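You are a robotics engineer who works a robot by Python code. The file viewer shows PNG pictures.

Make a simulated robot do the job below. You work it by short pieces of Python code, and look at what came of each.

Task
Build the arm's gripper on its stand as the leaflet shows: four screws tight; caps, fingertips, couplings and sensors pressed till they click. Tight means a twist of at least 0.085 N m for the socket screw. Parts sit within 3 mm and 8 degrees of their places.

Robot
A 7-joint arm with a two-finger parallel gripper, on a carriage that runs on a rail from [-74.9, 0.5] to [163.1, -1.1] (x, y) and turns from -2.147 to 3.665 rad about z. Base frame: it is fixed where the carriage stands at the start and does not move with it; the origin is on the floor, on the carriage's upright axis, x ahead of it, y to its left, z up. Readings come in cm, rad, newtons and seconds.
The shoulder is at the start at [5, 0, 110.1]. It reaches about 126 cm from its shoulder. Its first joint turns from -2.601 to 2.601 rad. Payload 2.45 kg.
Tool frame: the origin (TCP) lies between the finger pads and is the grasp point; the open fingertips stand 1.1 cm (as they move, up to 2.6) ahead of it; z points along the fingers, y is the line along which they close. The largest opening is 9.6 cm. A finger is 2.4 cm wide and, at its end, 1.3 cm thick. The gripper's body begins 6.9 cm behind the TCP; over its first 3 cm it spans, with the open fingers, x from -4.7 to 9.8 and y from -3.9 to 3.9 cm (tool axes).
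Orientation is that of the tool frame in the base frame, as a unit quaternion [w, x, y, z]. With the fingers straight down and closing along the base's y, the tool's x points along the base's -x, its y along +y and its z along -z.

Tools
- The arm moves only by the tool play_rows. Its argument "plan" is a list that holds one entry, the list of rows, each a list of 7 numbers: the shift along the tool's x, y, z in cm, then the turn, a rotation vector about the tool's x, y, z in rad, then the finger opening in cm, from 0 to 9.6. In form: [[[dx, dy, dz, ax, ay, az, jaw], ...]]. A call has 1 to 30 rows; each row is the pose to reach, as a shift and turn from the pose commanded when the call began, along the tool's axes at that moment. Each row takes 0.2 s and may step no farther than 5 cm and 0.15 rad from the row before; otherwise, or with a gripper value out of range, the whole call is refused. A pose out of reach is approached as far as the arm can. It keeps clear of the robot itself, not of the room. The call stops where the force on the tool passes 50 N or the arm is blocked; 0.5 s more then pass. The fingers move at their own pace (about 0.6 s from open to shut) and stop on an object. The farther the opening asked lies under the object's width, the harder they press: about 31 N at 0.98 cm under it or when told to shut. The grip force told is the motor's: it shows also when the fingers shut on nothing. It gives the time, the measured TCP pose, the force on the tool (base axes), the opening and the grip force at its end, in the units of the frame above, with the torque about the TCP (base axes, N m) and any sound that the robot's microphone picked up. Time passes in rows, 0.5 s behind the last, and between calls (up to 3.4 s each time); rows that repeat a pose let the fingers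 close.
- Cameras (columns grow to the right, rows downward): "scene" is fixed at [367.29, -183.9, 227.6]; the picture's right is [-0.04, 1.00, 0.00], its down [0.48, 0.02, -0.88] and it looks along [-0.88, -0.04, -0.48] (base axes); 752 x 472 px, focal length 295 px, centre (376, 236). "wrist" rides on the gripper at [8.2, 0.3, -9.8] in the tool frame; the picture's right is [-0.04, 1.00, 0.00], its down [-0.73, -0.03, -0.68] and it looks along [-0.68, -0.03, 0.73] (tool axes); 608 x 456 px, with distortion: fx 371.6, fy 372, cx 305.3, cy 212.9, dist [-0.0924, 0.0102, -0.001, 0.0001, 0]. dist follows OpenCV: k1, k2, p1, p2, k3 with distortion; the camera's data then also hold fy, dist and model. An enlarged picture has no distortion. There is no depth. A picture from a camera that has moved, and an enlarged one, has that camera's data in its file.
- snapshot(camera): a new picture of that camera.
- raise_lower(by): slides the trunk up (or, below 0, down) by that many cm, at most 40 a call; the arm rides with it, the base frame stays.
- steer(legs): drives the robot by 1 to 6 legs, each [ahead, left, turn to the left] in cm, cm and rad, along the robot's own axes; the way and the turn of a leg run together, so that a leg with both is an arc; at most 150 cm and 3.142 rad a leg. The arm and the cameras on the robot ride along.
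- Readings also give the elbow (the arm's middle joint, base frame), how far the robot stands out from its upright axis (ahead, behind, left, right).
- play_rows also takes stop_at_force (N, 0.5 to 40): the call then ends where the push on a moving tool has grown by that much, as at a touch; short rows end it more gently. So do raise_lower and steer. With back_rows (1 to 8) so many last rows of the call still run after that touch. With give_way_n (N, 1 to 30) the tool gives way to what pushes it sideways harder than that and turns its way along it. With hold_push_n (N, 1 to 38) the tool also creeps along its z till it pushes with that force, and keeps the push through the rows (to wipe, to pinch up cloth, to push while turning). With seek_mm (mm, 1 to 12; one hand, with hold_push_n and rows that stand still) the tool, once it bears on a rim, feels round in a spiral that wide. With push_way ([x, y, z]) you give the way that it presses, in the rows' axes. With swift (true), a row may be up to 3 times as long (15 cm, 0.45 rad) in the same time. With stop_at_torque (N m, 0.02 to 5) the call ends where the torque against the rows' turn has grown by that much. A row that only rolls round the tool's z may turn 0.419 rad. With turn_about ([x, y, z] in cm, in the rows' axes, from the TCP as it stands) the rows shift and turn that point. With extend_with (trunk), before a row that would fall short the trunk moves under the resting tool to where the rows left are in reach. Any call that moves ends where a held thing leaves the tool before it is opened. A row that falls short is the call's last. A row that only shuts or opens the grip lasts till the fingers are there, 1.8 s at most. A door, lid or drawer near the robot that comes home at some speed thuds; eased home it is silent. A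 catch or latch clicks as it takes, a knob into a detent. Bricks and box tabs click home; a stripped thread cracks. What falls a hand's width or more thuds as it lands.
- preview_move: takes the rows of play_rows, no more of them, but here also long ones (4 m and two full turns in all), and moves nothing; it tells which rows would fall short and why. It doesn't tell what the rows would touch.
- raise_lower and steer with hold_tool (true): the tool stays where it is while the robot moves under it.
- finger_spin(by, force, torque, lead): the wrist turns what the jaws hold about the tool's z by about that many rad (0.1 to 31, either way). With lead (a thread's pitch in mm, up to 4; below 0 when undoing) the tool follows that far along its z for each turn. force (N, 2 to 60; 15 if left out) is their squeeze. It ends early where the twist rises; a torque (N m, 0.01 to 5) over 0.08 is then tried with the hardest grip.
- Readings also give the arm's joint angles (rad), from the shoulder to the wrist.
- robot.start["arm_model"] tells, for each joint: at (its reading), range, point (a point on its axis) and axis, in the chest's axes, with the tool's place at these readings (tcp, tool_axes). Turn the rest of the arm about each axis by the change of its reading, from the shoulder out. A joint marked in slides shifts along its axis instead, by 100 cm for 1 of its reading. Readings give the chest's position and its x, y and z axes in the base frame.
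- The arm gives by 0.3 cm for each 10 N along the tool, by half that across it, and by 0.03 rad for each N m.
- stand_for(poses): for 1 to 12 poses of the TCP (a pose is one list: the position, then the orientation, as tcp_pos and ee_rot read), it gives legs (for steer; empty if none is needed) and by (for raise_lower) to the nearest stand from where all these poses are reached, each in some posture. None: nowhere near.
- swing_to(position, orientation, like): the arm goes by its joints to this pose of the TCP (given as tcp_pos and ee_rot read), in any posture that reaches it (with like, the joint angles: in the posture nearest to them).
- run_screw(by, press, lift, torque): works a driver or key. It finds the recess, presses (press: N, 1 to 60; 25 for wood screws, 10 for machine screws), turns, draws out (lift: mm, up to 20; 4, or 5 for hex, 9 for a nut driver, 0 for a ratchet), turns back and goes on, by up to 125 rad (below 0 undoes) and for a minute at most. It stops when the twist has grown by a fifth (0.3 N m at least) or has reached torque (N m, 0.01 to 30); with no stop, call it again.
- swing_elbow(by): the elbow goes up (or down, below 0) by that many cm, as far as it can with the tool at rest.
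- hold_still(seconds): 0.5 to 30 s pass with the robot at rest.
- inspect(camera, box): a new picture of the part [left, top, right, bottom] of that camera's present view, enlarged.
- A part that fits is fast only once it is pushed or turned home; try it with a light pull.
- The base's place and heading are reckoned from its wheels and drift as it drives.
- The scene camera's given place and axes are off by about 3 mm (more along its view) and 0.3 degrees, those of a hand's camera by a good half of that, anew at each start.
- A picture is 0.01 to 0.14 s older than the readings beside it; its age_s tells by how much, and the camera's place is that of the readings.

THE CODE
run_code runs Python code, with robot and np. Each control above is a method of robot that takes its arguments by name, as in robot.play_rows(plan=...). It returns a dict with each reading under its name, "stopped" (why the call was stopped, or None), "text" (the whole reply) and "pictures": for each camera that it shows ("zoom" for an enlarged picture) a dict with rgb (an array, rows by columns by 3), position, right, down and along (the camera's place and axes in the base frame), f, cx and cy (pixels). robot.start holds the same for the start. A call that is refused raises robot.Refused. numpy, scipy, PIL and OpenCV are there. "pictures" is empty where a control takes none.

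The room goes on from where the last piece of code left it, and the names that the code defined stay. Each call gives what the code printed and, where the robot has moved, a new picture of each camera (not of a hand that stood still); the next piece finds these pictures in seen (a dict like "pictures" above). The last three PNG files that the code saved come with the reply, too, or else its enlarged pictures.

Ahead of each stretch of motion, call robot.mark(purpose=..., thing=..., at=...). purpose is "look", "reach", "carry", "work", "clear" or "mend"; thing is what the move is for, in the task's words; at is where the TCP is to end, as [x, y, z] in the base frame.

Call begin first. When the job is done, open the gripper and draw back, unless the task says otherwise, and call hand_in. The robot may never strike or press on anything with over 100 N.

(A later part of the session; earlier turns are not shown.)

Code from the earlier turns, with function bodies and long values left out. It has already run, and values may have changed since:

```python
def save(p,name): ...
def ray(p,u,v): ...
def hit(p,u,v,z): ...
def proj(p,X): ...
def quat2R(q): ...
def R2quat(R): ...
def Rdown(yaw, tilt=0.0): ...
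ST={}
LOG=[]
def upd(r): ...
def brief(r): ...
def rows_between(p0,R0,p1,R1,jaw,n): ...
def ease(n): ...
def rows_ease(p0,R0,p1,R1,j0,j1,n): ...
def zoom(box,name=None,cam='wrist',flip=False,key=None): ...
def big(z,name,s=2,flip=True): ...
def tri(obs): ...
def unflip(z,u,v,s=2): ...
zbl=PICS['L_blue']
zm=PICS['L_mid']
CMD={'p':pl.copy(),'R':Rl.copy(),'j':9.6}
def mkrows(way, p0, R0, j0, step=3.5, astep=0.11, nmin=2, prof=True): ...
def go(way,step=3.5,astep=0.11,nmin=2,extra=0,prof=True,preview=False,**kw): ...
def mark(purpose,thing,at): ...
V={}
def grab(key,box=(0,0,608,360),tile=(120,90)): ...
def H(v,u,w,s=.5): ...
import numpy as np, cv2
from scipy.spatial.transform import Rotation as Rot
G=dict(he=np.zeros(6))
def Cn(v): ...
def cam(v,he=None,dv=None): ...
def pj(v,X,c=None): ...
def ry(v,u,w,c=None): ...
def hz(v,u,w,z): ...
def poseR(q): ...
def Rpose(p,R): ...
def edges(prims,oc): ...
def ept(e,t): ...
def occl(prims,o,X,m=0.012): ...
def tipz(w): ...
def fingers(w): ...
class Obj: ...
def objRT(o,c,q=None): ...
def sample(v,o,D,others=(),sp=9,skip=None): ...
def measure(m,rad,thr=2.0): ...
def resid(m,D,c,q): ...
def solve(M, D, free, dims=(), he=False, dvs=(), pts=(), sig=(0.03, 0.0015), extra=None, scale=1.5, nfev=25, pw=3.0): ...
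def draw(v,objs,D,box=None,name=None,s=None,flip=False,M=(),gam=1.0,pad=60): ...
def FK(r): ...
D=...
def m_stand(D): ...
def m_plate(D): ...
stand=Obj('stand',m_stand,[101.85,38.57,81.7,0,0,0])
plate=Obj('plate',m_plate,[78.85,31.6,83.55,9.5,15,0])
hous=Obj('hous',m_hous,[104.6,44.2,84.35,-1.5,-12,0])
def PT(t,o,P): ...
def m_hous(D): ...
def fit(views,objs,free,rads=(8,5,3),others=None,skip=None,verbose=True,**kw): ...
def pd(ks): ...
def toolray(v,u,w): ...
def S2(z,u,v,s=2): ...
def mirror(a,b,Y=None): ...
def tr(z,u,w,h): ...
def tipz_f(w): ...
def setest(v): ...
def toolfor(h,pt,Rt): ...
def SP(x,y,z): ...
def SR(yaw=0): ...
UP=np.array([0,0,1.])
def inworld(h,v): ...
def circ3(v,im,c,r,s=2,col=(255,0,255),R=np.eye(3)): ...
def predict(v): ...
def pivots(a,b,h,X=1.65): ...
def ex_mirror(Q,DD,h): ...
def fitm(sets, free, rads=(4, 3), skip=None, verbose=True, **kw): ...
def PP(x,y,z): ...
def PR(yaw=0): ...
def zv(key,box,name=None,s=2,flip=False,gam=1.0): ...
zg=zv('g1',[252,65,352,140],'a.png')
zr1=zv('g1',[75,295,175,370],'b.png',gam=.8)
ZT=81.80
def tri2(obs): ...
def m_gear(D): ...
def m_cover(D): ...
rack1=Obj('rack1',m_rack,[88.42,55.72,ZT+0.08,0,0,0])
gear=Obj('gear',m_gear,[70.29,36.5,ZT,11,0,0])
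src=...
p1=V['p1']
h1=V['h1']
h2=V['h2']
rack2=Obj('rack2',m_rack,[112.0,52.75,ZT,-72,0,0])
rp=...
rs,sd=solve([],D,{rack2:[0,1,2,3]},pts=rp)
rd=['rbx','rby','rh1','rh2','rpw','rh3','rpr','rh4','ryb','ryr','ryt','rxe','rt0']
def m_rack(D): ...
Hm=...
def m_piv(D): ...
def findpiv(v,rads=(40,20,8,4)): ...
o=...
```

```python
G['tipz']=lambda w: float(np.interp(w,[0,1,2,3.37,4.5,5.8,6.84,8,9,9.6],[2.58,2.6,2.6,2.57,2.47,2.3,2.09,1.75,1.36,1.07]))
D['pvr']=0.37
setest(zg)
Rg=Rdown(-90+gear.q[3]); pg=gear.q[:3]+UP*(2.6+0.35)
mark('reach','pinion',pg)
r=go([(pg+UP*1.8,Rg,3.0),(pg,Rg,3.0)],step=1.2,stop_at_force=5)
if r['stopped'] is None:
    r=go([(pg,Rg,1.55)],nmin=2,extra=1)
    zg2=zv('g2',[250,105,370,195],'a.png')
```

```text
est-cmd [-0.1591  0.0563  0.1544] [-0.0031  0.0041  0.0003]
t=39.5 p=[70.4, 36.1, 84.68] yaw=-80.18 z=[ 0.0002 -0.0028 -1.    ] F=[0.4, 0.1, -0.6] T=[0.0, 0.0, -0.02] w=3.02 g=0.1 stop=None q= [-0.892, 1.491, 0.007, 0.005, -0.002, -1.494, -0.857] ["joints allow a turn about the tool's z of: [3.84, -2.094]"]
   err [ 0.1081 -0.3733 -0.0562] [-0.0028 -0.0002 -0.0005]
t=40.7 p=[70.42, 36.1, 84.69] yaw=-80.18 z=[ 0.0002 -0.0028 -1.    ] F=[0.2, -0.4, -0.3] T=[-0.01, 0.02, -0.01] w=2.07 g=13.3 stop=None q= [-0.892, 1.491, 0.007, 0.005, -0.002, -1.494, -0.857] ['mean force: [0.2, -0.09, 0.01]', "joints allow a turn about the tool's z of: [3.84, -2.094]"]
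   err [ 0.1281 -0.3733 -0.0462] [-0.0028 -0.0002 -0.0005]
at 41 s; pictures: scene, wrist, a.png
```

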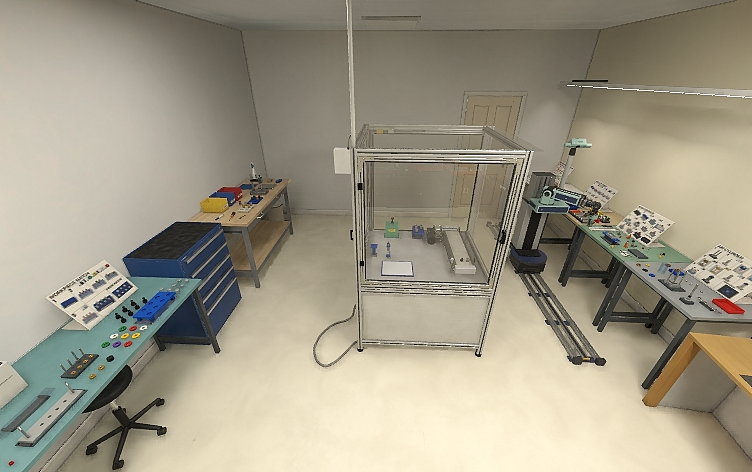

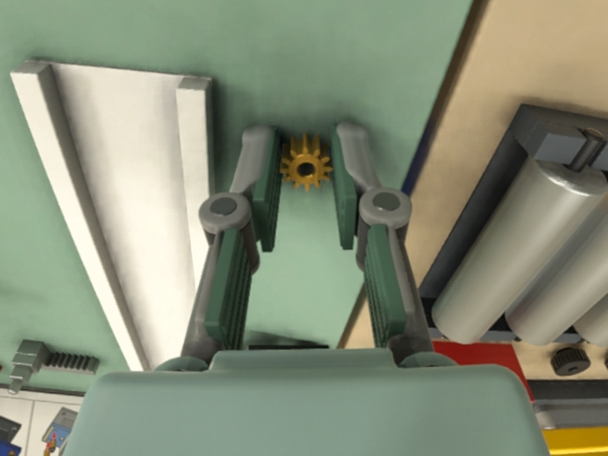

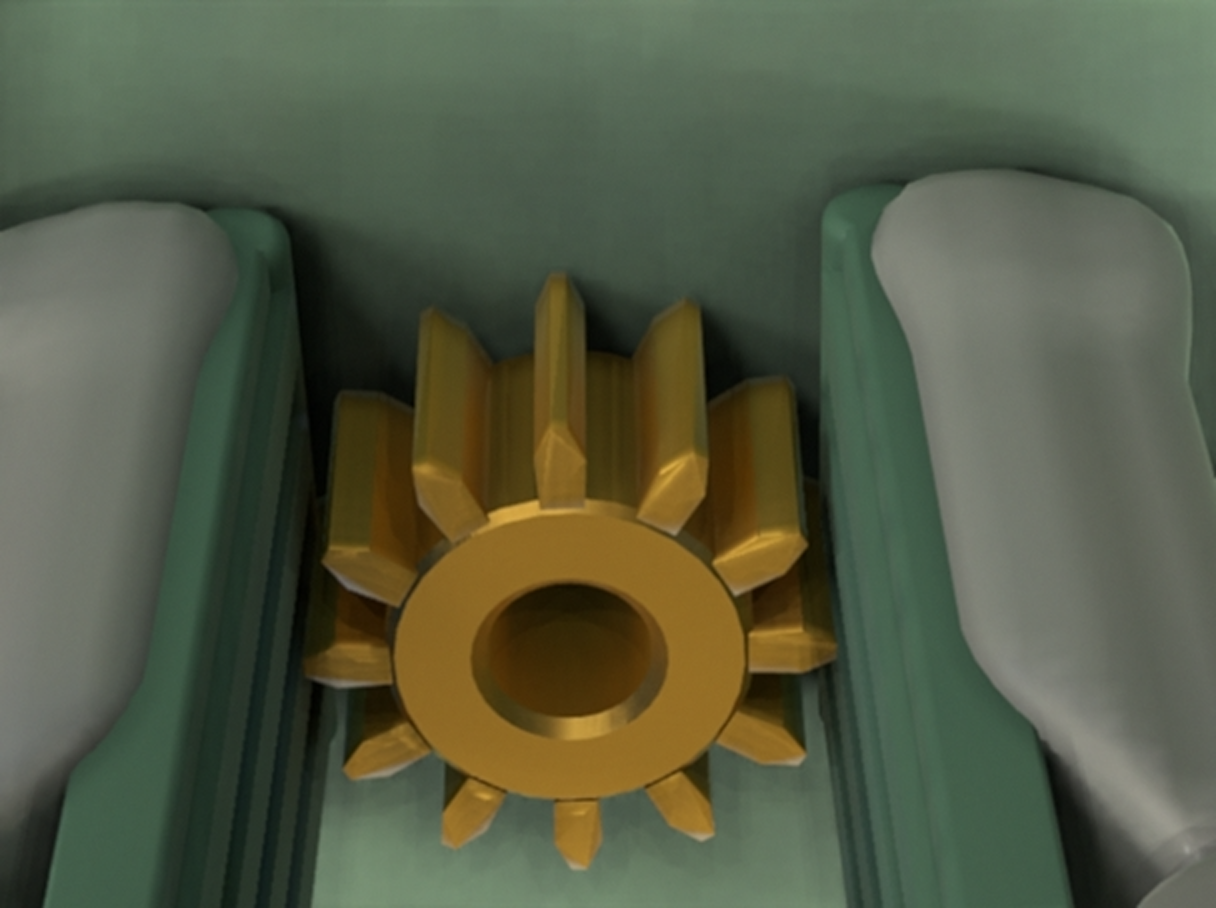

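```python
gh_=Obj('gearH',m_gear,Rpose([0,0,2.95],Rg.T@poseR(gear.q)),hand=True)
M,sd=fit([zg2],[gh_],{gh_:[0,1,2,3]},rads=(30,15,6,3)); print(sd)
def HP(x,y,z): return hous.q[:3]+poseR(hous.q)@np.array([x,y,z],float)
def HR(yaw=0): return poseR([0,0,0,hous.q[3]+yaw,0,0])
pt,Rt=toolfor(gh_,HP(0,0,-1.2),HR()); print(pt)
mark('carry','pinion',pt)
r=go([(pg+[0.3,0,3.5],Rg),(np.array([80,37,93]),Rt),(np.array([98,38.3,94.2]),Rt),(pt+UP*1.9,Rt)],step=2.8)
```

```text
g2 gearH 211 med|r|=0.85 in=0.71
gearH [  -0.2099   -0.0134    3.1227  -90.1925 -180.        0.    ]
[0.0315 0.0035 0.046  0.2539]
[101.8641  38.2502  90.7253]
t=43.9 p=[101.83, 38.18, 92.53] yaw=-90.32 z=[ 0.0014  0.0014 -1.    ] F=[-0.7, -0.1, -0.8] T=[-0.04, -0.05, -0.03] w=2.07 g=12.9 stop=None q= [-0.567, 1.627, 0.133, 0.131, 0.0, -1.627, -1.005] ["joints allow a turn about the tool's z of: [4.014, -1.92]"]
   err [-0.0341 -0.0702 -0.0953] [ 0.0014 -0.0014  0.0024]
at 44 s; pictures: scene, wrist
```

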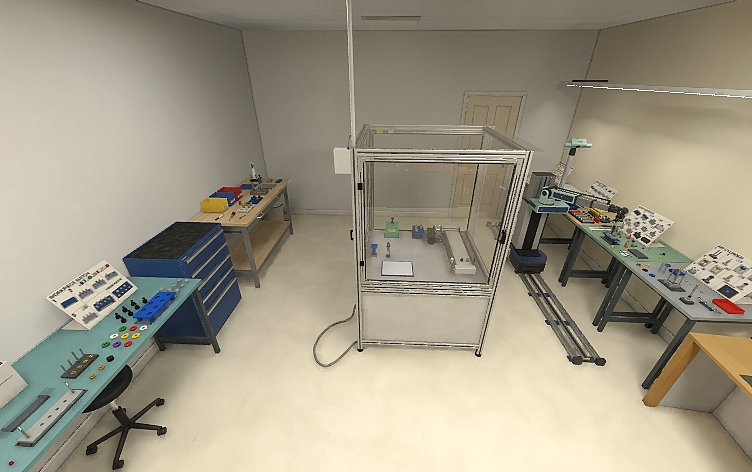

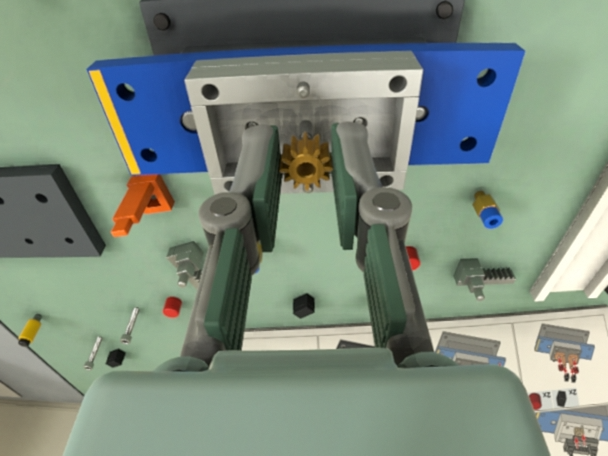

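```python
v=grab('g3',(0,0,540,375),tile=(140,105))
predict(v)
M,sd=fit([v],[plate,stand],{},rads=(25,12,5,3),dvs=[v],others=[plate,stand,hous,gh_],sig=(0.3,0.003))
M,sd=fit([v],[hous],{hous:[0,1,2,3]},rads=(8,5,3),others=[plate,stand,hous,gh_])
print(DV['g3'],PP(0,0,2))
M,sd=fit([v],[gh_],{gh_:[0,1,2,3]},rads=(6,4,3)); print(sd)
print(inworld(gh_,v),HP(0,0,-1.2))
draw(v,[plate,hous,stand,gh_,rack1,rack2],D,box=(0,0,9999,9999),name='a.png',s=0.58);
```

```text
g3 20 tiles (1806, 2570, 3) 35.6 s
   g3 plate 332 med|r|=0.27 in=0.95
   g3 stand 48 med|r|=0.54 in=0.83
   g3 hous 582 med|r|=0.49 in=0.87
hous [101.846   38.4336  88.8121  -0.0928   0.       0.    ]
[-0.0178  0.0354  0.0392 -0.0003  0.001  -0.0002] [101.8792  38.46    88.8026]
   g3 gearH 206 med|r|=0.86 in=0.72
gearH [  -0.2291   -0.0139    3.1438  -90.1243 -180.        0.    ]
[0.0373 0.004  0.055  0.2945]
[101.8441  38.6113  89.3022  -0.1654   0.0244  -0.079 ] [101.846   38.4336  87.6121]
at 44 s; pictures: a.png
```

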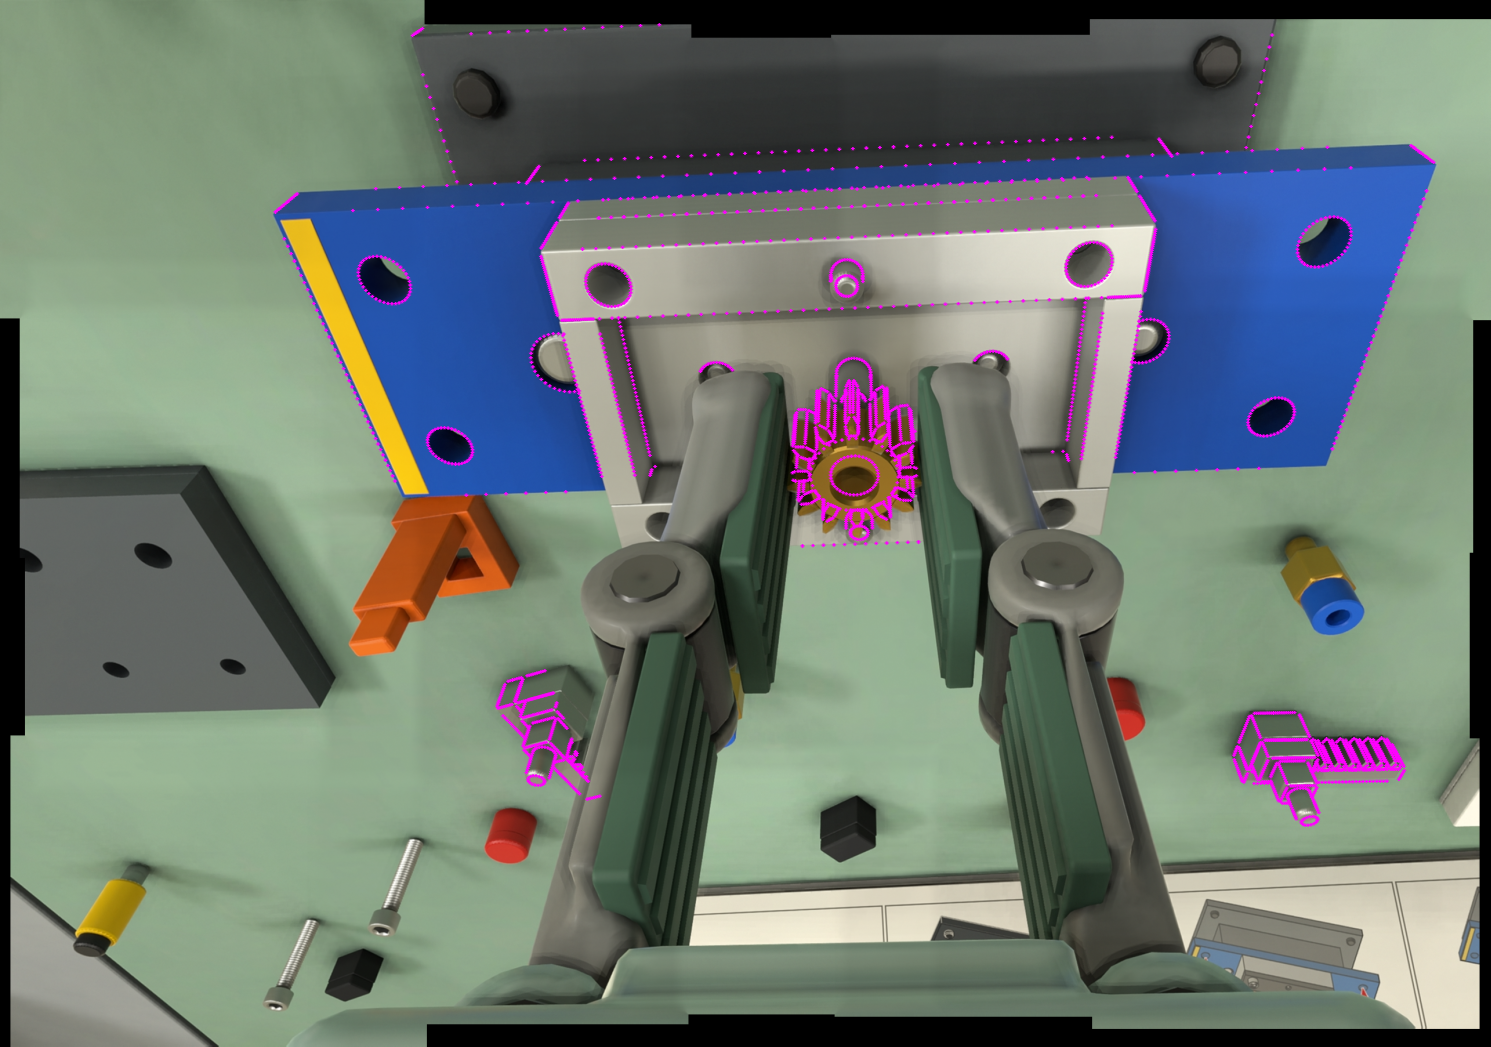

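```python
a=draw(zg2,[gh_],D,name='a.png')
top=lambda e:e[4]!='top'
g2=Obj('gearH2',m_gear,gh_.q.copy(),hand=True); g2.q[0]=-0.15; g2.q[2]=2.95
M,sd=fit([zg2],[g2],{g2:[0,1,2,3]},rads=(14,8,4,3),skip=top); print(sd)
draw(zg2,[g2],D,name='b.png');
```

```text
g2 gearH2 171 med|r|=0.88 in=0.85
gearH2 [  -0.2765   -0.0192    2.9098  -90.0577 -180.        0.    ]
[0.0437 0.0036 0.0601 0.2431]
at 44 s; pictures: a.png, b.png
```

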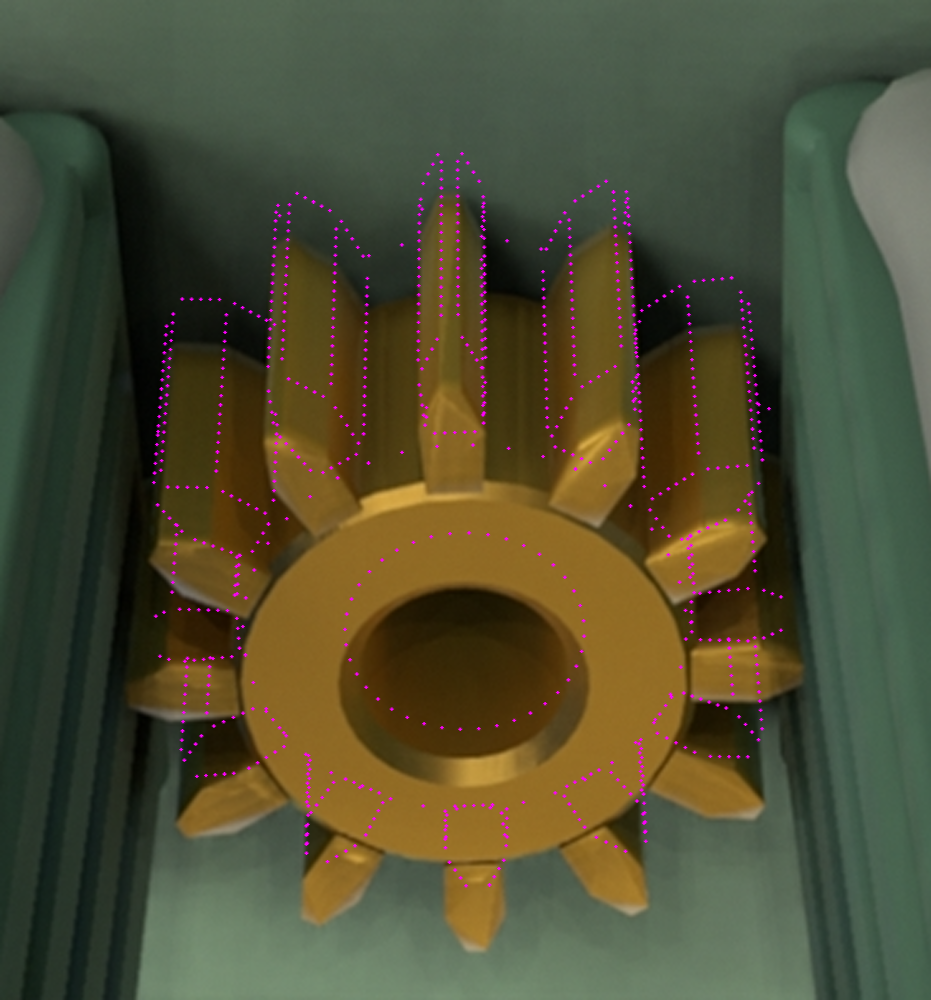

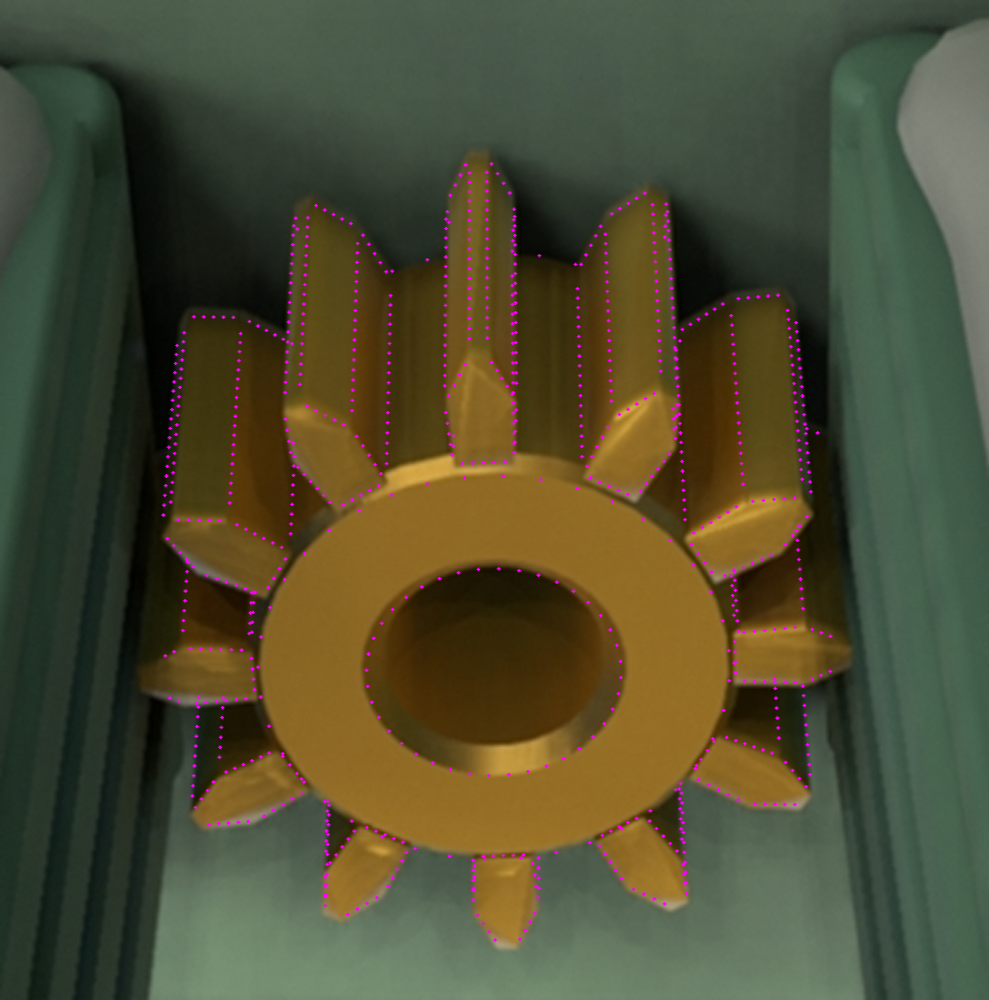

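```python
gh_.q=g2.q.copy()
M,sd=fit([v],[gh_],{gh_:[0,1,3]},rads=(4,3),skip=top)
print(inworld(gh_,v),HP(0,0,-1.2)); setest(v)
pt,Rt=toolfor(gh_,HP(0,0,-1.2),HR()); print(pt)
r=go([(pt+UP*1.3,Rt),(pt+UP*0.0,Rt)],step=0.25,prof=False,stop_at_force=5)
z=zv('g4',[230,90,380,202],'a.png')
```

```text
g3 gearH 131 med|r|=0.77 in=0.89
gearH [  -0.2727   -0.018     2.9098  -90.0821 -180.        0.    ]
[101.8481  38.6547  89.5363  -0.2076   0.0245  -0.079 ] [101.846   38.4336  87.6121]
est-cmd [-0.0394  0.1307 -0.1794] [ 0.0004 -0.0014  0.003 ]
[101.8271  38.161   90.5219]
t=45.9 p=[101.93, 37.92, 91.53] yaw=-90.32 z=[ 0.0014  0.0014 -1.    ] F=[0.4, 0.8, -0.5] T=[0.0, 0.01, 0.02] w=2.07 g=13.2 stop=stopped in row 7: the force on the tool changed by as much as was asked; the commanded pose now lies on the row's line, as far along as the tool got q= [-0.562, 1.614, 0.133, 0.131, 0.0, -1.614, -1.011] ["joints allow a turn about the tool's z of: [4.014, -1.92]", "stopped in row 7: the force on the tool changed by as much as was asked; the commanded pose now lies on the row's line, as far along as the tool got"]
   err [ 0.1029 -0.241   1.0081] [ 0.0014 -0.0014 -0.0026]
at 46 s; pictures: scene, wrist, a.png
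```

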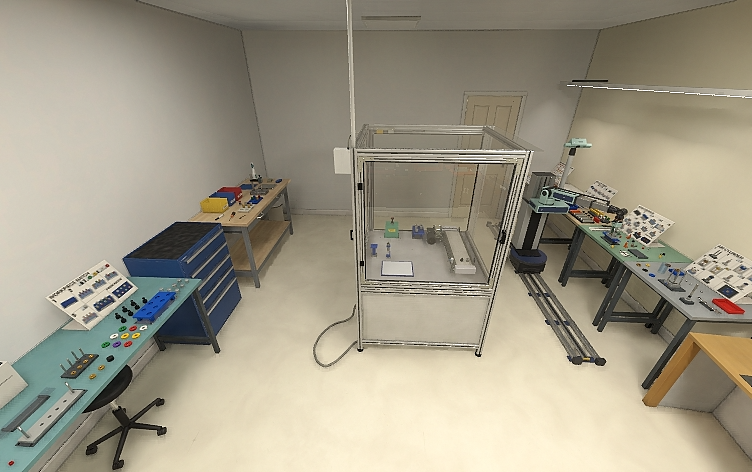

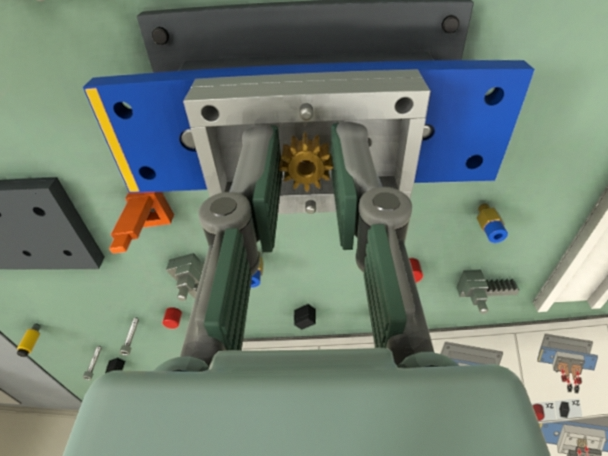

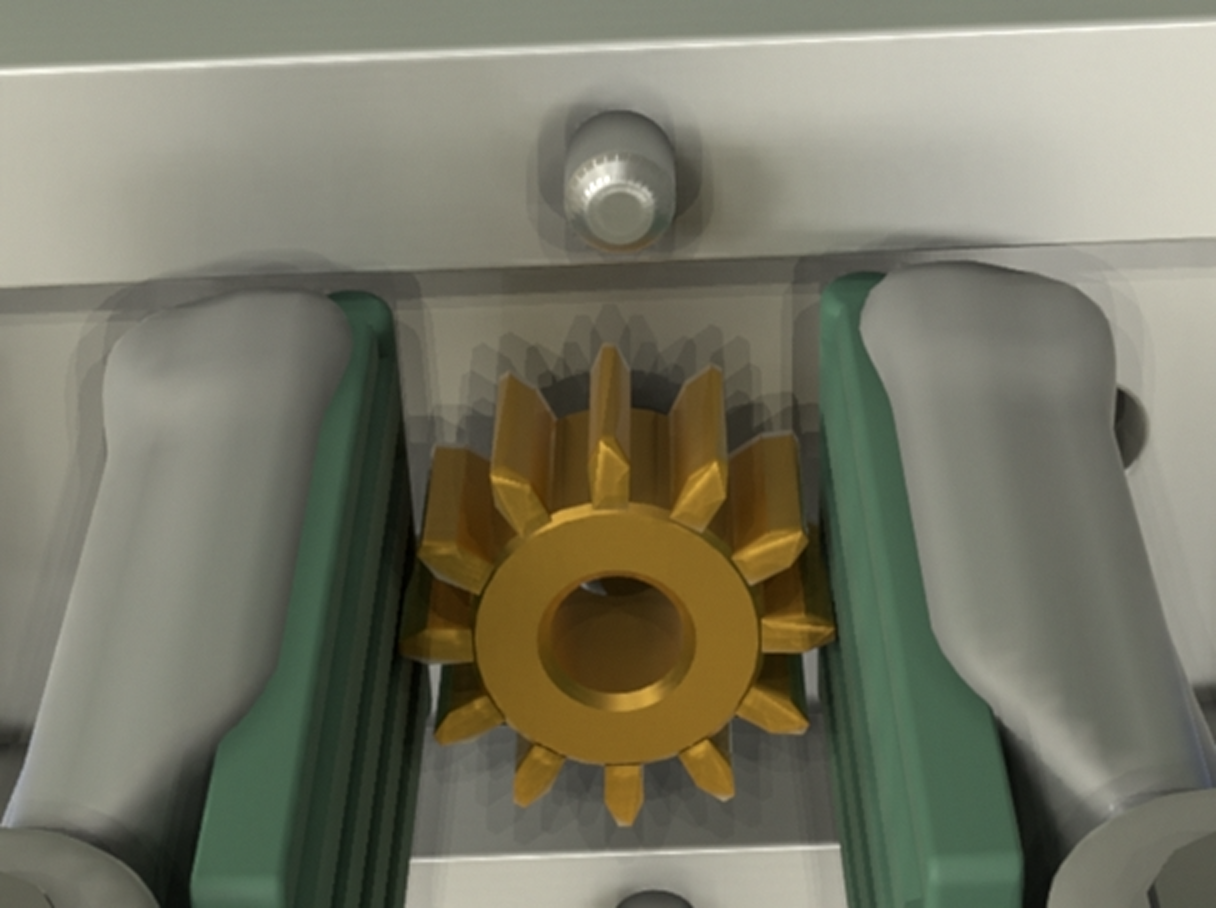

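```python
v=grab('g4',(70,20,540,230),tile=(140,105))
DV['g4']=DV['g3'].copy()
M,sd=fit([v],[plate,hous],{},rads=(25,12,5,3),dvs=[v],others=[plate,stand,hous,gh_],sig=(0.3,0.003))
print(DV['g4'],cam(v)[2],pt)
class TObj(Obj): pass
g4=Obj('gearH4',m_gear,gh_.q.copy(),hand=True)
pp=[PT(S2(z,617,638),g4,(0,0,D['gh'])),PT(S2(z,404,648),g4,(1.05,0,D['gth'])),PT(S2(z,835,631),g4,(-1.05,0,D['gth'])),PT(S2(z,625,826),g4,(0,1.05,D['gth'])),PT(S2(z,610,442),g4,(0,-1.05,D['gth'])),PT(S2(z,610,345),g4,(0,-1.05,0))]
rs,sd=solve([],D,{g4:[0,1,2,3,4,5]},pts=pp); print(g4.q,np.abs(rs).mean())
M,sd=fit([z],[g4],{g4:[0,1,2,3,4,5]},rads=(4,3)); print(sd)
print(inworld(g4,v),HP(0,0,-1.2),HP(0,0,-1.2+D['hah']))
draw(z,[g4,hous],D,name='a.png',box=(0,0,999,999));
```

```text
g4 12 tiles (978, 2185, 3) 18.9 s
   g4 plate 331 med|r|=0.26 in=0.96
   g4 hous 510 med|r|=0.51 in=0.83
[-0.0305  0.1718  0.0629 -0.0002 -0.0016 -0.0019] [101.9207  37.9579  91.5087] [101.8271  38.161   90.5219]
[  -0.3943   -0.0222    2.9649  -89.7919 -172.5805    0.3987] 0.7536823093361585
   g4 gearH4 263 med|r|=0.57 in=0.85
gearH4 [  -0.3026   -0.0225    2.8314  -89.9001 -172.5946    0.1149]
[0.0336 0.0068 0.0453 0.2703 0.6938 0.4212]
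[101.9482  38.2617  88.6775  -0.3866   7.433   -0.1828] [101.846   38.4336  87.6121] [101.846   38.4336  88.5595]
at 46 s; pictures: a.png
```

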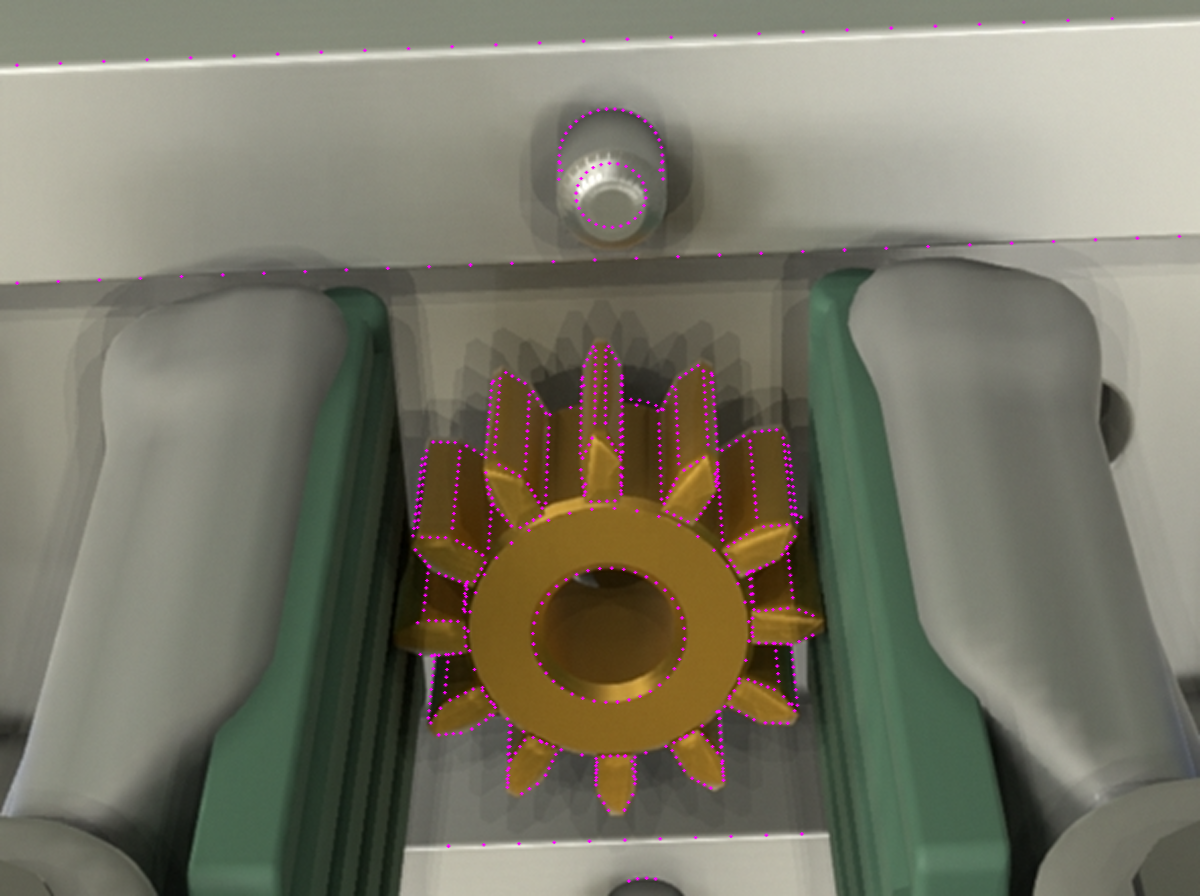

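```python
def logfor(v):
    for r in LOG[::-1]:
        if np.allclose(r['tcp_pos'],v['tcp']): return r
for k in ('b1','b2','b3','p1','p2','h1','h2','g3','g4'):
    v=V[k]; r=logfor(v); c=cam(v); fk=FK(r); c0=cam(v,dv=np.zeros(6))
    print(k,'vis',c[2].round(2),'vis-read',(c[2]-r['tcp_pos']).round(2),'vis-FK',(c[2]-fk[0]).round(2),'vis-pic',(c[2]-c0[2]).round(2),'rot-FK',Rot.from_matrix(c[3]@fk[1].T).as_rotvec().round(4),r['joint angles'])
Q=np.array([r['joint angles'] for r in LOG])
for j in range(7): print(j,sorted(set(Q[:,j])))
```

```text
b1 vis [77.02 30.65 98.17] vis-read [-0.11  0.22 -0.01] vis-FK [0.02 0.03 0.02] vis-pic [ 0.07 -0.05  0.02] rot-FK [ 0.0022 -0.0008  0.0006] [-0.71, 1.773, 0.024, 0.002, -0.002, -1.77, 0.527]
b2 vis [79.22 30.25 88.52] vis-read [-0.02 -0.01 -0.04] vis-FK [0.13 0.11 0.05] vis-pic [-0.   -0.02 -0.07] rot-FK [-0.0002 -0.0023  0.0012] [-0.56, 1.555, 0.005, 0.002, 0.262, -1.464, 0.368]
b3 vis [78.82 30.96 85.17] vis-read [-0.12  0.1  -0.02] vis-FK [ 0.06  0.09 -0.03] vis-pic [-0.07  0.05 -0.07] rot-FK [ 0.0004 -0.0025  0.0029] [-0.581, 1.485, 0.005, 0.003, 0.255, -1.382, 0.377]
p1 vis [101.88  38.48  90.55] vis-read [ 0.09  0.1  -0.09] vis-FK [-0.15  0.17 -0.07] vis-pic [-0.07  0.12  0.07] rot-FK [-0.0002 -0.0026  0.0008] [-0.565, 1.6, 0.133, 0.129, 0.01, -1.587, 0.564]
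p2 vis [101.72  38.61  89.23] vis-read [-0.2   0.35 -0.06] vis-FK [-0.08  0.33 -0.15] vis-pic [-0.13  0.24 -0.14] rot-FK [ 0.0005 -0.0008  0.0001] [-0.569, 1.583, 0.133, 0.129, 0.003, -1.581, 0.569]
h1 vis [104.53  45.09  88.92] vis-read [-0.01  0.2  -0.01] vis-FK [-0.11  0.27 -0.25] vis-pic [ 0.    0.06 -0.09] rot-FK [ 0.0014 -0.0006  0.0007] [-0.668, 1.573, 0.175, 0.171, -0.173, -1.686, -0.885]
h2 vis [101.89  38.43  90.47] vis-read [-0.06  0.1  -0.05] vis-FK [-0.03  0.1  -0.09] vis-pic [-0.05 -0.   -0.24] rot-FK [ 0.0012 -0.0014  0.0002] [-0.569, 1.599, 0.133, 0.131, 0.0, -1.599, -1.0]
g3 vis [101.82  38.38  92.45] vis-read [-0.01  0.2  -0.08] vis-FK [-0.09  0.22 -0.16] vis-pic [-0.02  0.04  0.04] rot-FK [ 0.0004 -0.0015  0.0005] [-0.567, 1.627, 0.133, 0.131, 0.0, -1.627, -1.005]
g4 vis [101.92  37.96  91.51] vis-read [-0.01  0.04 -0.02] vis-FK [-0.22  0.08 -0.14] vis-pic [-0.03  0.17  0.06] rot-FK [ 0.0005 -0.0013 -0.0004] [-0.562, 1.614, 0.133, 0.131, 0.0, -1.614, -1.011]
0 [np.float64(-0.899), np.float64(-0.892), np.float64(-0.71), np.float64(-0.668), np.float64(-0.661), np.float64(-0.66), np.float64(-0.581), np.float64(-0.569), np.float64(-0.567), np.float64(-0.565), np.float64(-0.562), np.float64(-0.56), np.float64(-0.368), np.float64(0.328)]
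1 [np.float64(1.484), np.float64(1.485), np.float64(1.491), np.float64(1.517), np.float64(1.555), np.float64(1.571), np.float64(1.573), np.float64(1.578), np.float64(1.583), np.float64(1.585), np.float64(1.599), np.float64(1.6), np.float64(1.614), np.float64(1.627), np.float64(1.773), np.float64(1.798), np.float64(1.967)]
2 [np.float64(0.005), np.float64(0.007), np.float64(0.024), np.float64(0.091), np.float64(0.133), np.float64(0.173), np.float64(0.175), np.float64(0.201)]
3 [np.float64(0.002), np.float64(0.003), np.float64(0.005), np.float64(0.094), np.float64(0.129), np.float64(0.131), np.float64(0.169), np.float64(0.171)]
4 [np.float64(-0.183), np.float64(-0.18), np.float64(-0.173), np.float64(-0.002), np.float64(0.0), np.float64(0.002), np.float64(0.003), np.float64(0.007), np.float64(0.009), np.float64(0.01), np.float64(0.255), np.float64(0.257), np.float64(0.262)]
5 [np.float64(-1.864), np.float64(-1.798), np.float64(-1.77), np.float64(-1.686), np.float64(-1.635), np.float64(-1.634), np.float64(-1.627), np.float64(-1.614), np.float64(-1.599), np.float64(-1.592), np.float64(-1.587), np.float64(-1.581), np.float64(-1.574), np.float64(-1.569), np.float64(-1.494), np.float64(-1.464), np.float64(-1.382), np.float64(-1.379)]
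6 [np.float64(-1.117), np.float64(-1.011), np.float64(-1.009), np.float64(-1.005), np.float64(-1.0), np.float64(-0.885), np.float64(-0.883), np.float64(-0.857), np.float64(-0.679), np.float64(-0.328), np.float64(0.368), np.float64(0.375), np.float64(0.377), np.float64(0.527), np.float64(0.564), np.float64(0.565), np.float64(0.567), np.float64(0.569)]
at 46 s; pictures: none, as the robot has not moved
```

```python
gh_.q=g4.q.copy(); setest(V['g4'])
pt,Rt=toolfor(gh_,HP(0,0,-1.2),HR()); print(pt,Rt[:,2])
mark('mend','pinion',pt)
r=go([(pt+UP*1.22,Rt)],step=0.2,astep=0.04,extra=1)
def reg(key,box=(70,20,540,230),use=None,oth=(),tile=(140,105),rads=(25,12,5,3),base=None):
    v=grab(key,box,tile=tile); predict(v)
    use=use or [plate,hous]
    M,sd=fit([v],use,{},rads=rads,dvs=[v],others=list(ASM)+list(oth),sig=(0.3,0.003))
    print('  dv',DV[key],'tcp',cam(v)[2]); return v
ASM=[plate,stand,hous]
v=reg('g5',oth=[gh_])
M,sd=fit([v],[gh_],{gh_:[0,1,3]},rads=(5,3))
print(inworld(gh_,v),HP(0,0,-1.2))
draw(v,[gh_,hous],D,name='a.png');
```

```text
est-cmd [-0.0093  0.0379 -0.0213] [-0.0009  0.0002  0.0007]
[101.8297  38.4985  90.4589] [-0.0022 -0.1289 -0.9917]
t=47.1 p=[101.92, 38.45, 91.76] yaw=-89.91 z=[-0.0027 -0.1327 -0.9912] F=[-0.3, 0.1, 0.1] T=[-0.01, 0.02, 0.02] w=2.07 g=12.9 stop=None q= [-0.602, 1.613, 0.141, 0.14, -0.108, -1.688, -0.986] ["joints allow a turn about the tool's z of: [3.84, -1.92]"]
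   err [ 0.0903 -0.0485  0.0811] [-0.0038  0.0007  0.0014]
g5 12 tiles (978, 2185, 3) 18.9 s
   g5 plate 335 med|r|=0.27 in=0.95
   g5 hous 501 med|r|=0.64 in=0.82
  dv [-0.0047  0.0966  0.0003  0.001  -0.002   0.0005] tcp [101.8983  38.6002  91.6747]
   g5 gearH 320 med|r|=0.58 in=0.88
gearH [  -0.3023   -0.0217    2.8314  -89.995  -172.5946    0.1149]
[101.9166  38.5339  88.828    0.0563  -0.023   -0.0454] [101.846   38.4336  87.6121]
at 47 s; pictures: scene, wrist, a.png
```

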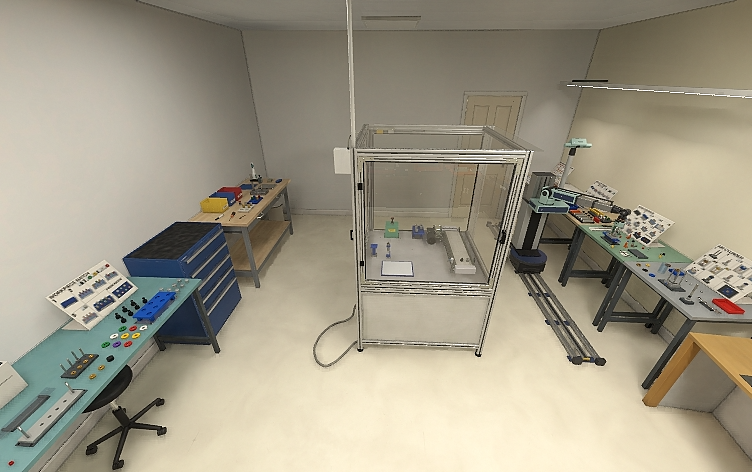

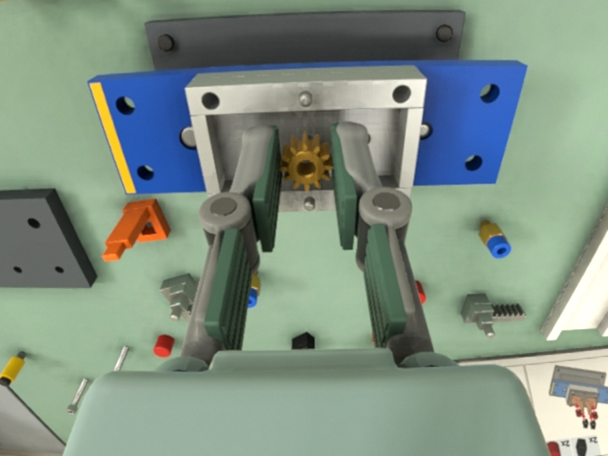

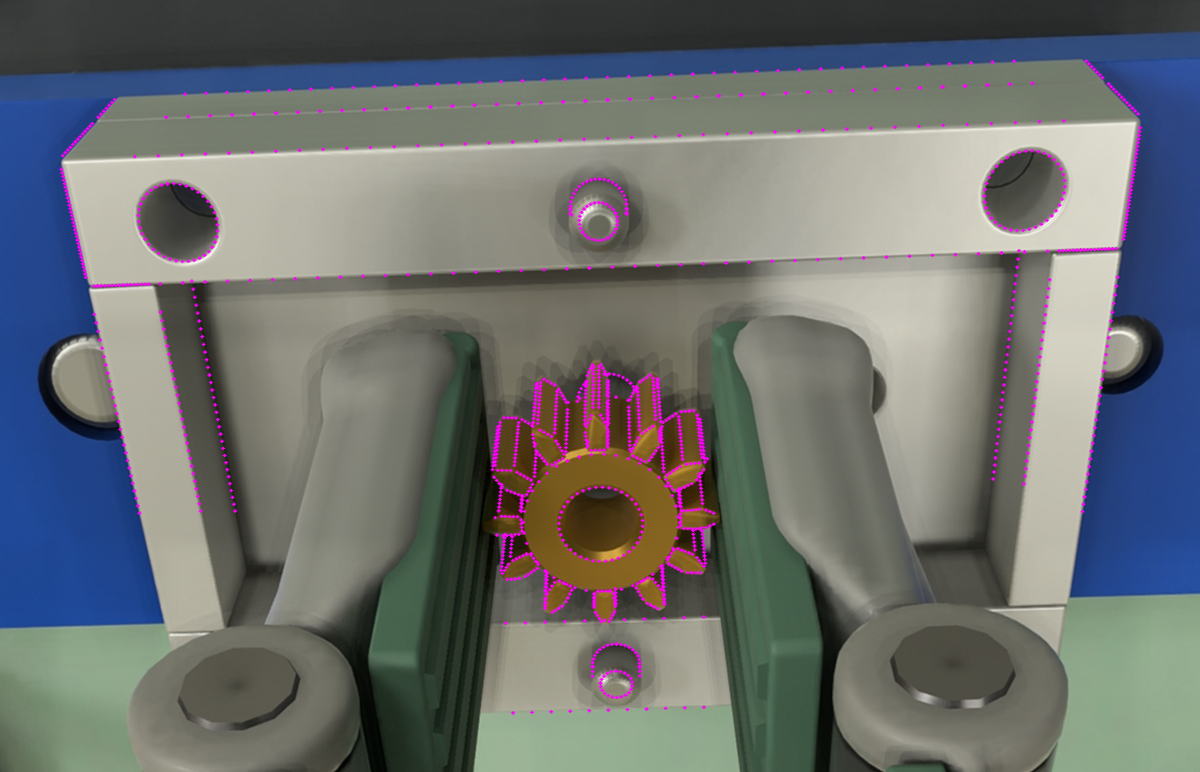

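```python
def blend(v,k=0.65):
    c=cam(v); d=c[2]-CMD['p']; rv=Rot.from_matrix(c[3]@CMD['R'].T).as_rotvec(); print('est-cmd',d,rv)
    CMD['p']=CMD['p']+k*d; CMD['R']=Rot.from_rotvec(k*rv).as_matrix()@CMD['R']
blend(v,0.75)
mark('carry','pinion',pt)
r=go([(pt+UP*1.12,Rt),(pt+UP*1.05,Rt),(pt+UP*0.08,Rt)],step=0.12,prof=False,stop_at_force=6)
z=zv('g6',[230,90,380,202],'a.png')
```

```text
est-cmd [ 0.0686  0.1017 -0.0042] [-0.0004 -0.001   0.001 ]
t=49.1 p=[101.85, 38.35, 91.36] yaw=-89.91 z=[-0.0027 -0.1354 -0.9908] F=[0.9, -0.9, -1.0] T=[0.03, -0.01, 0.03] w=2.07 g=13.3 stop=stopped in row 8: the force on the tool changed by as much as was asked; the commanded pose now lies on the row's line, as far along as the tool got q= [-0.602, 1.607, 0.141, 0.14, -0.11, -1.684, -0.986] ["joints allow a turn about the tool's z of: [3.84, -1.92]", "stopped in row 8: the force on the tool changed by as much as was asked; the commanded pose now lies on the row's line, as far along as the tool got"]
   err [ 0.0203 -0.1485  0.8211] [-0.0066  0.0007  0.0014]
at 49 s; pictures: scene, wrist, a.png
```

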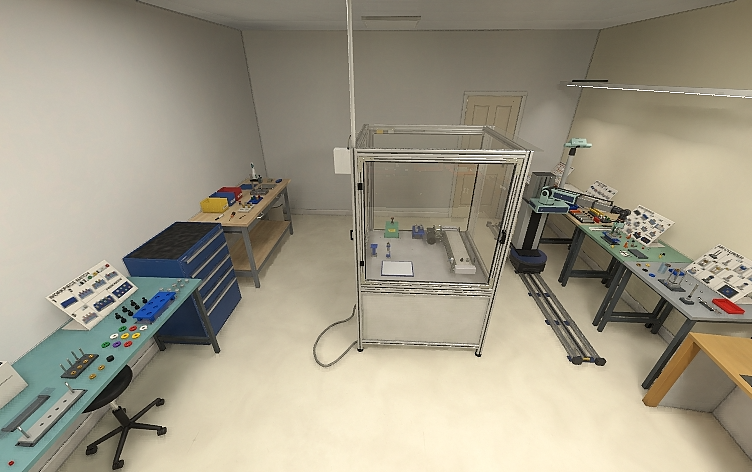

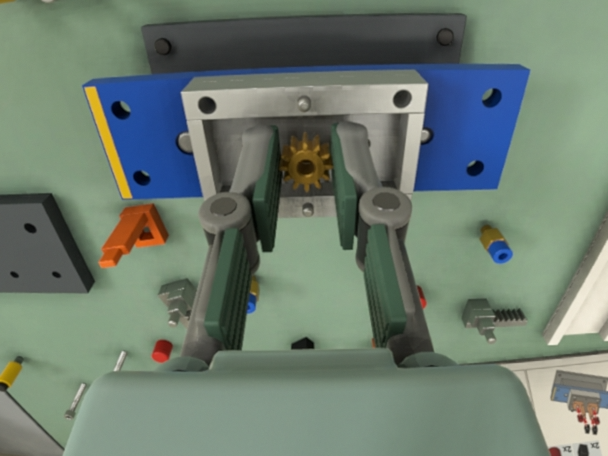

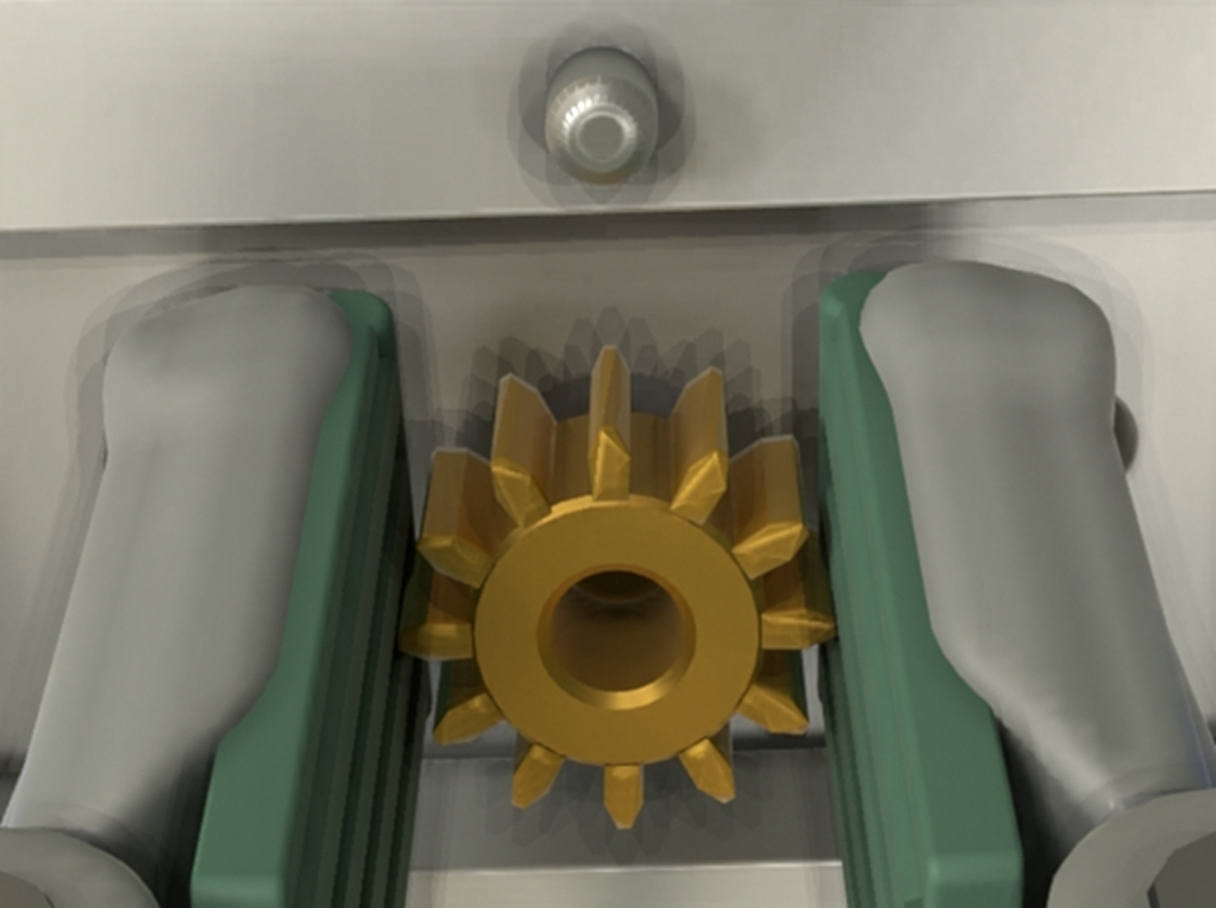

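```python
CMD['p']=cam(v)[2]+(ST['p']-v['tcp'])
v=reg('g6',oth=[gh_])
M,sd=fit([z],[gh_],{gh_:[0,1,2,3,4,5]},rads=(7,5,3)); print(sd)
print(inworld(gh_,v),HP(0,0,-1.2))
draw(z,[gh_,hous],D,name='a.png',box=(0,0,999,999));
```

```text
g6 12 tiles (978, 2185, 3) 18.8 s
   g6 plate 337 med|r|=0.31 in=0.93
   g6 hous 497 med|r|=0.75 in=0.82
  dv [ 0.1849  0.0288 -0.0723 -0.0013 -0.0013  0.0016] tcp [101.8399  38.5593  91.2875]
   g6 gearH 255 med|r|=0.53 in=0.86
gearH [  -0.2924   -0.0195    2.772   -89.9684 -169.8536    0.0314]
[0.0343 0.0069 0.0463 0.274  0.7417 0.4274]
[101.8548  38.4784  88.5013   0.0882   2.462    0.063 ] [101.846   38.4336  87.6121]
at 49 s; pictures: a.png
```

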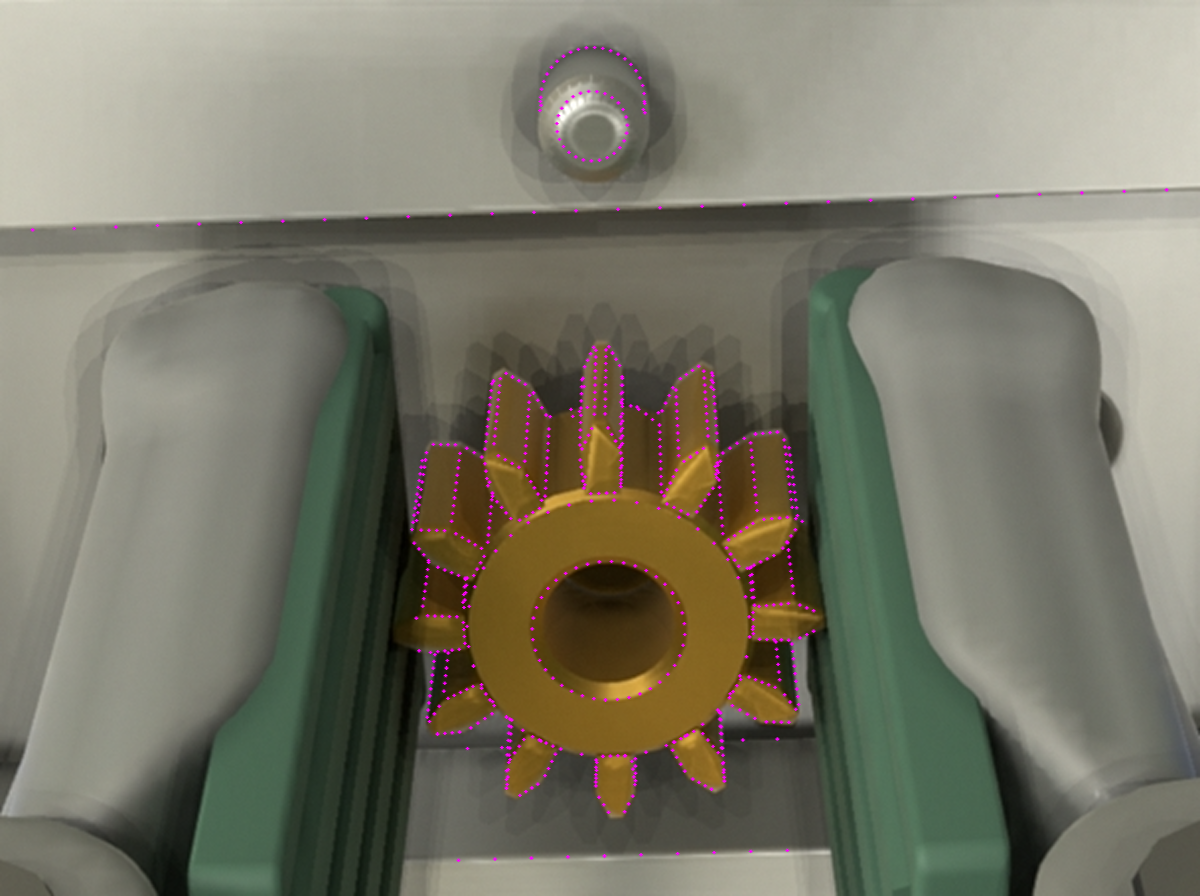

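```python
setest(v)
pt,Rt=toolfor(gh_,HP(0,0.08,-1.2),HR()); print(pt,Rt[:,2])
r=go([(pt+UP*0.85,Rt),(pt+UP*0.1,Rt)],step=0.12,astep=0.02,prof=False,stop_at_force=10)
z=zv('g7',[230,90,380,202],'a.png')
```

```text
est-cmd [0.0116 0.0591 0.0128] [ 0.0017 -0.0012  0.0008]
[101.8286  38.7142  90.3923] [-0.0008 -0.1762 -0.9844]
t=51.3 p=[101.97, 38.5, 90.61] yaw=-89.91 z=[-0.0013 -0.1705 -0.9854] F=[0.4, -0.4, -0.4] T=[-0.04, 0.01, 0.0] w=2.07 g=12.9 stop=None q= [-0.613, 1.595, 0.143, 0.141, -0.141, -1.693, -0.976] ["joints allow a turn about the tool's z of: [3.84, -1.92]"]
   err [ 0.1414 -0.2142  0.1177] [0.0058 0.0009 0.0025]
at 51 s; pictures: scene, wrist, a.png
```

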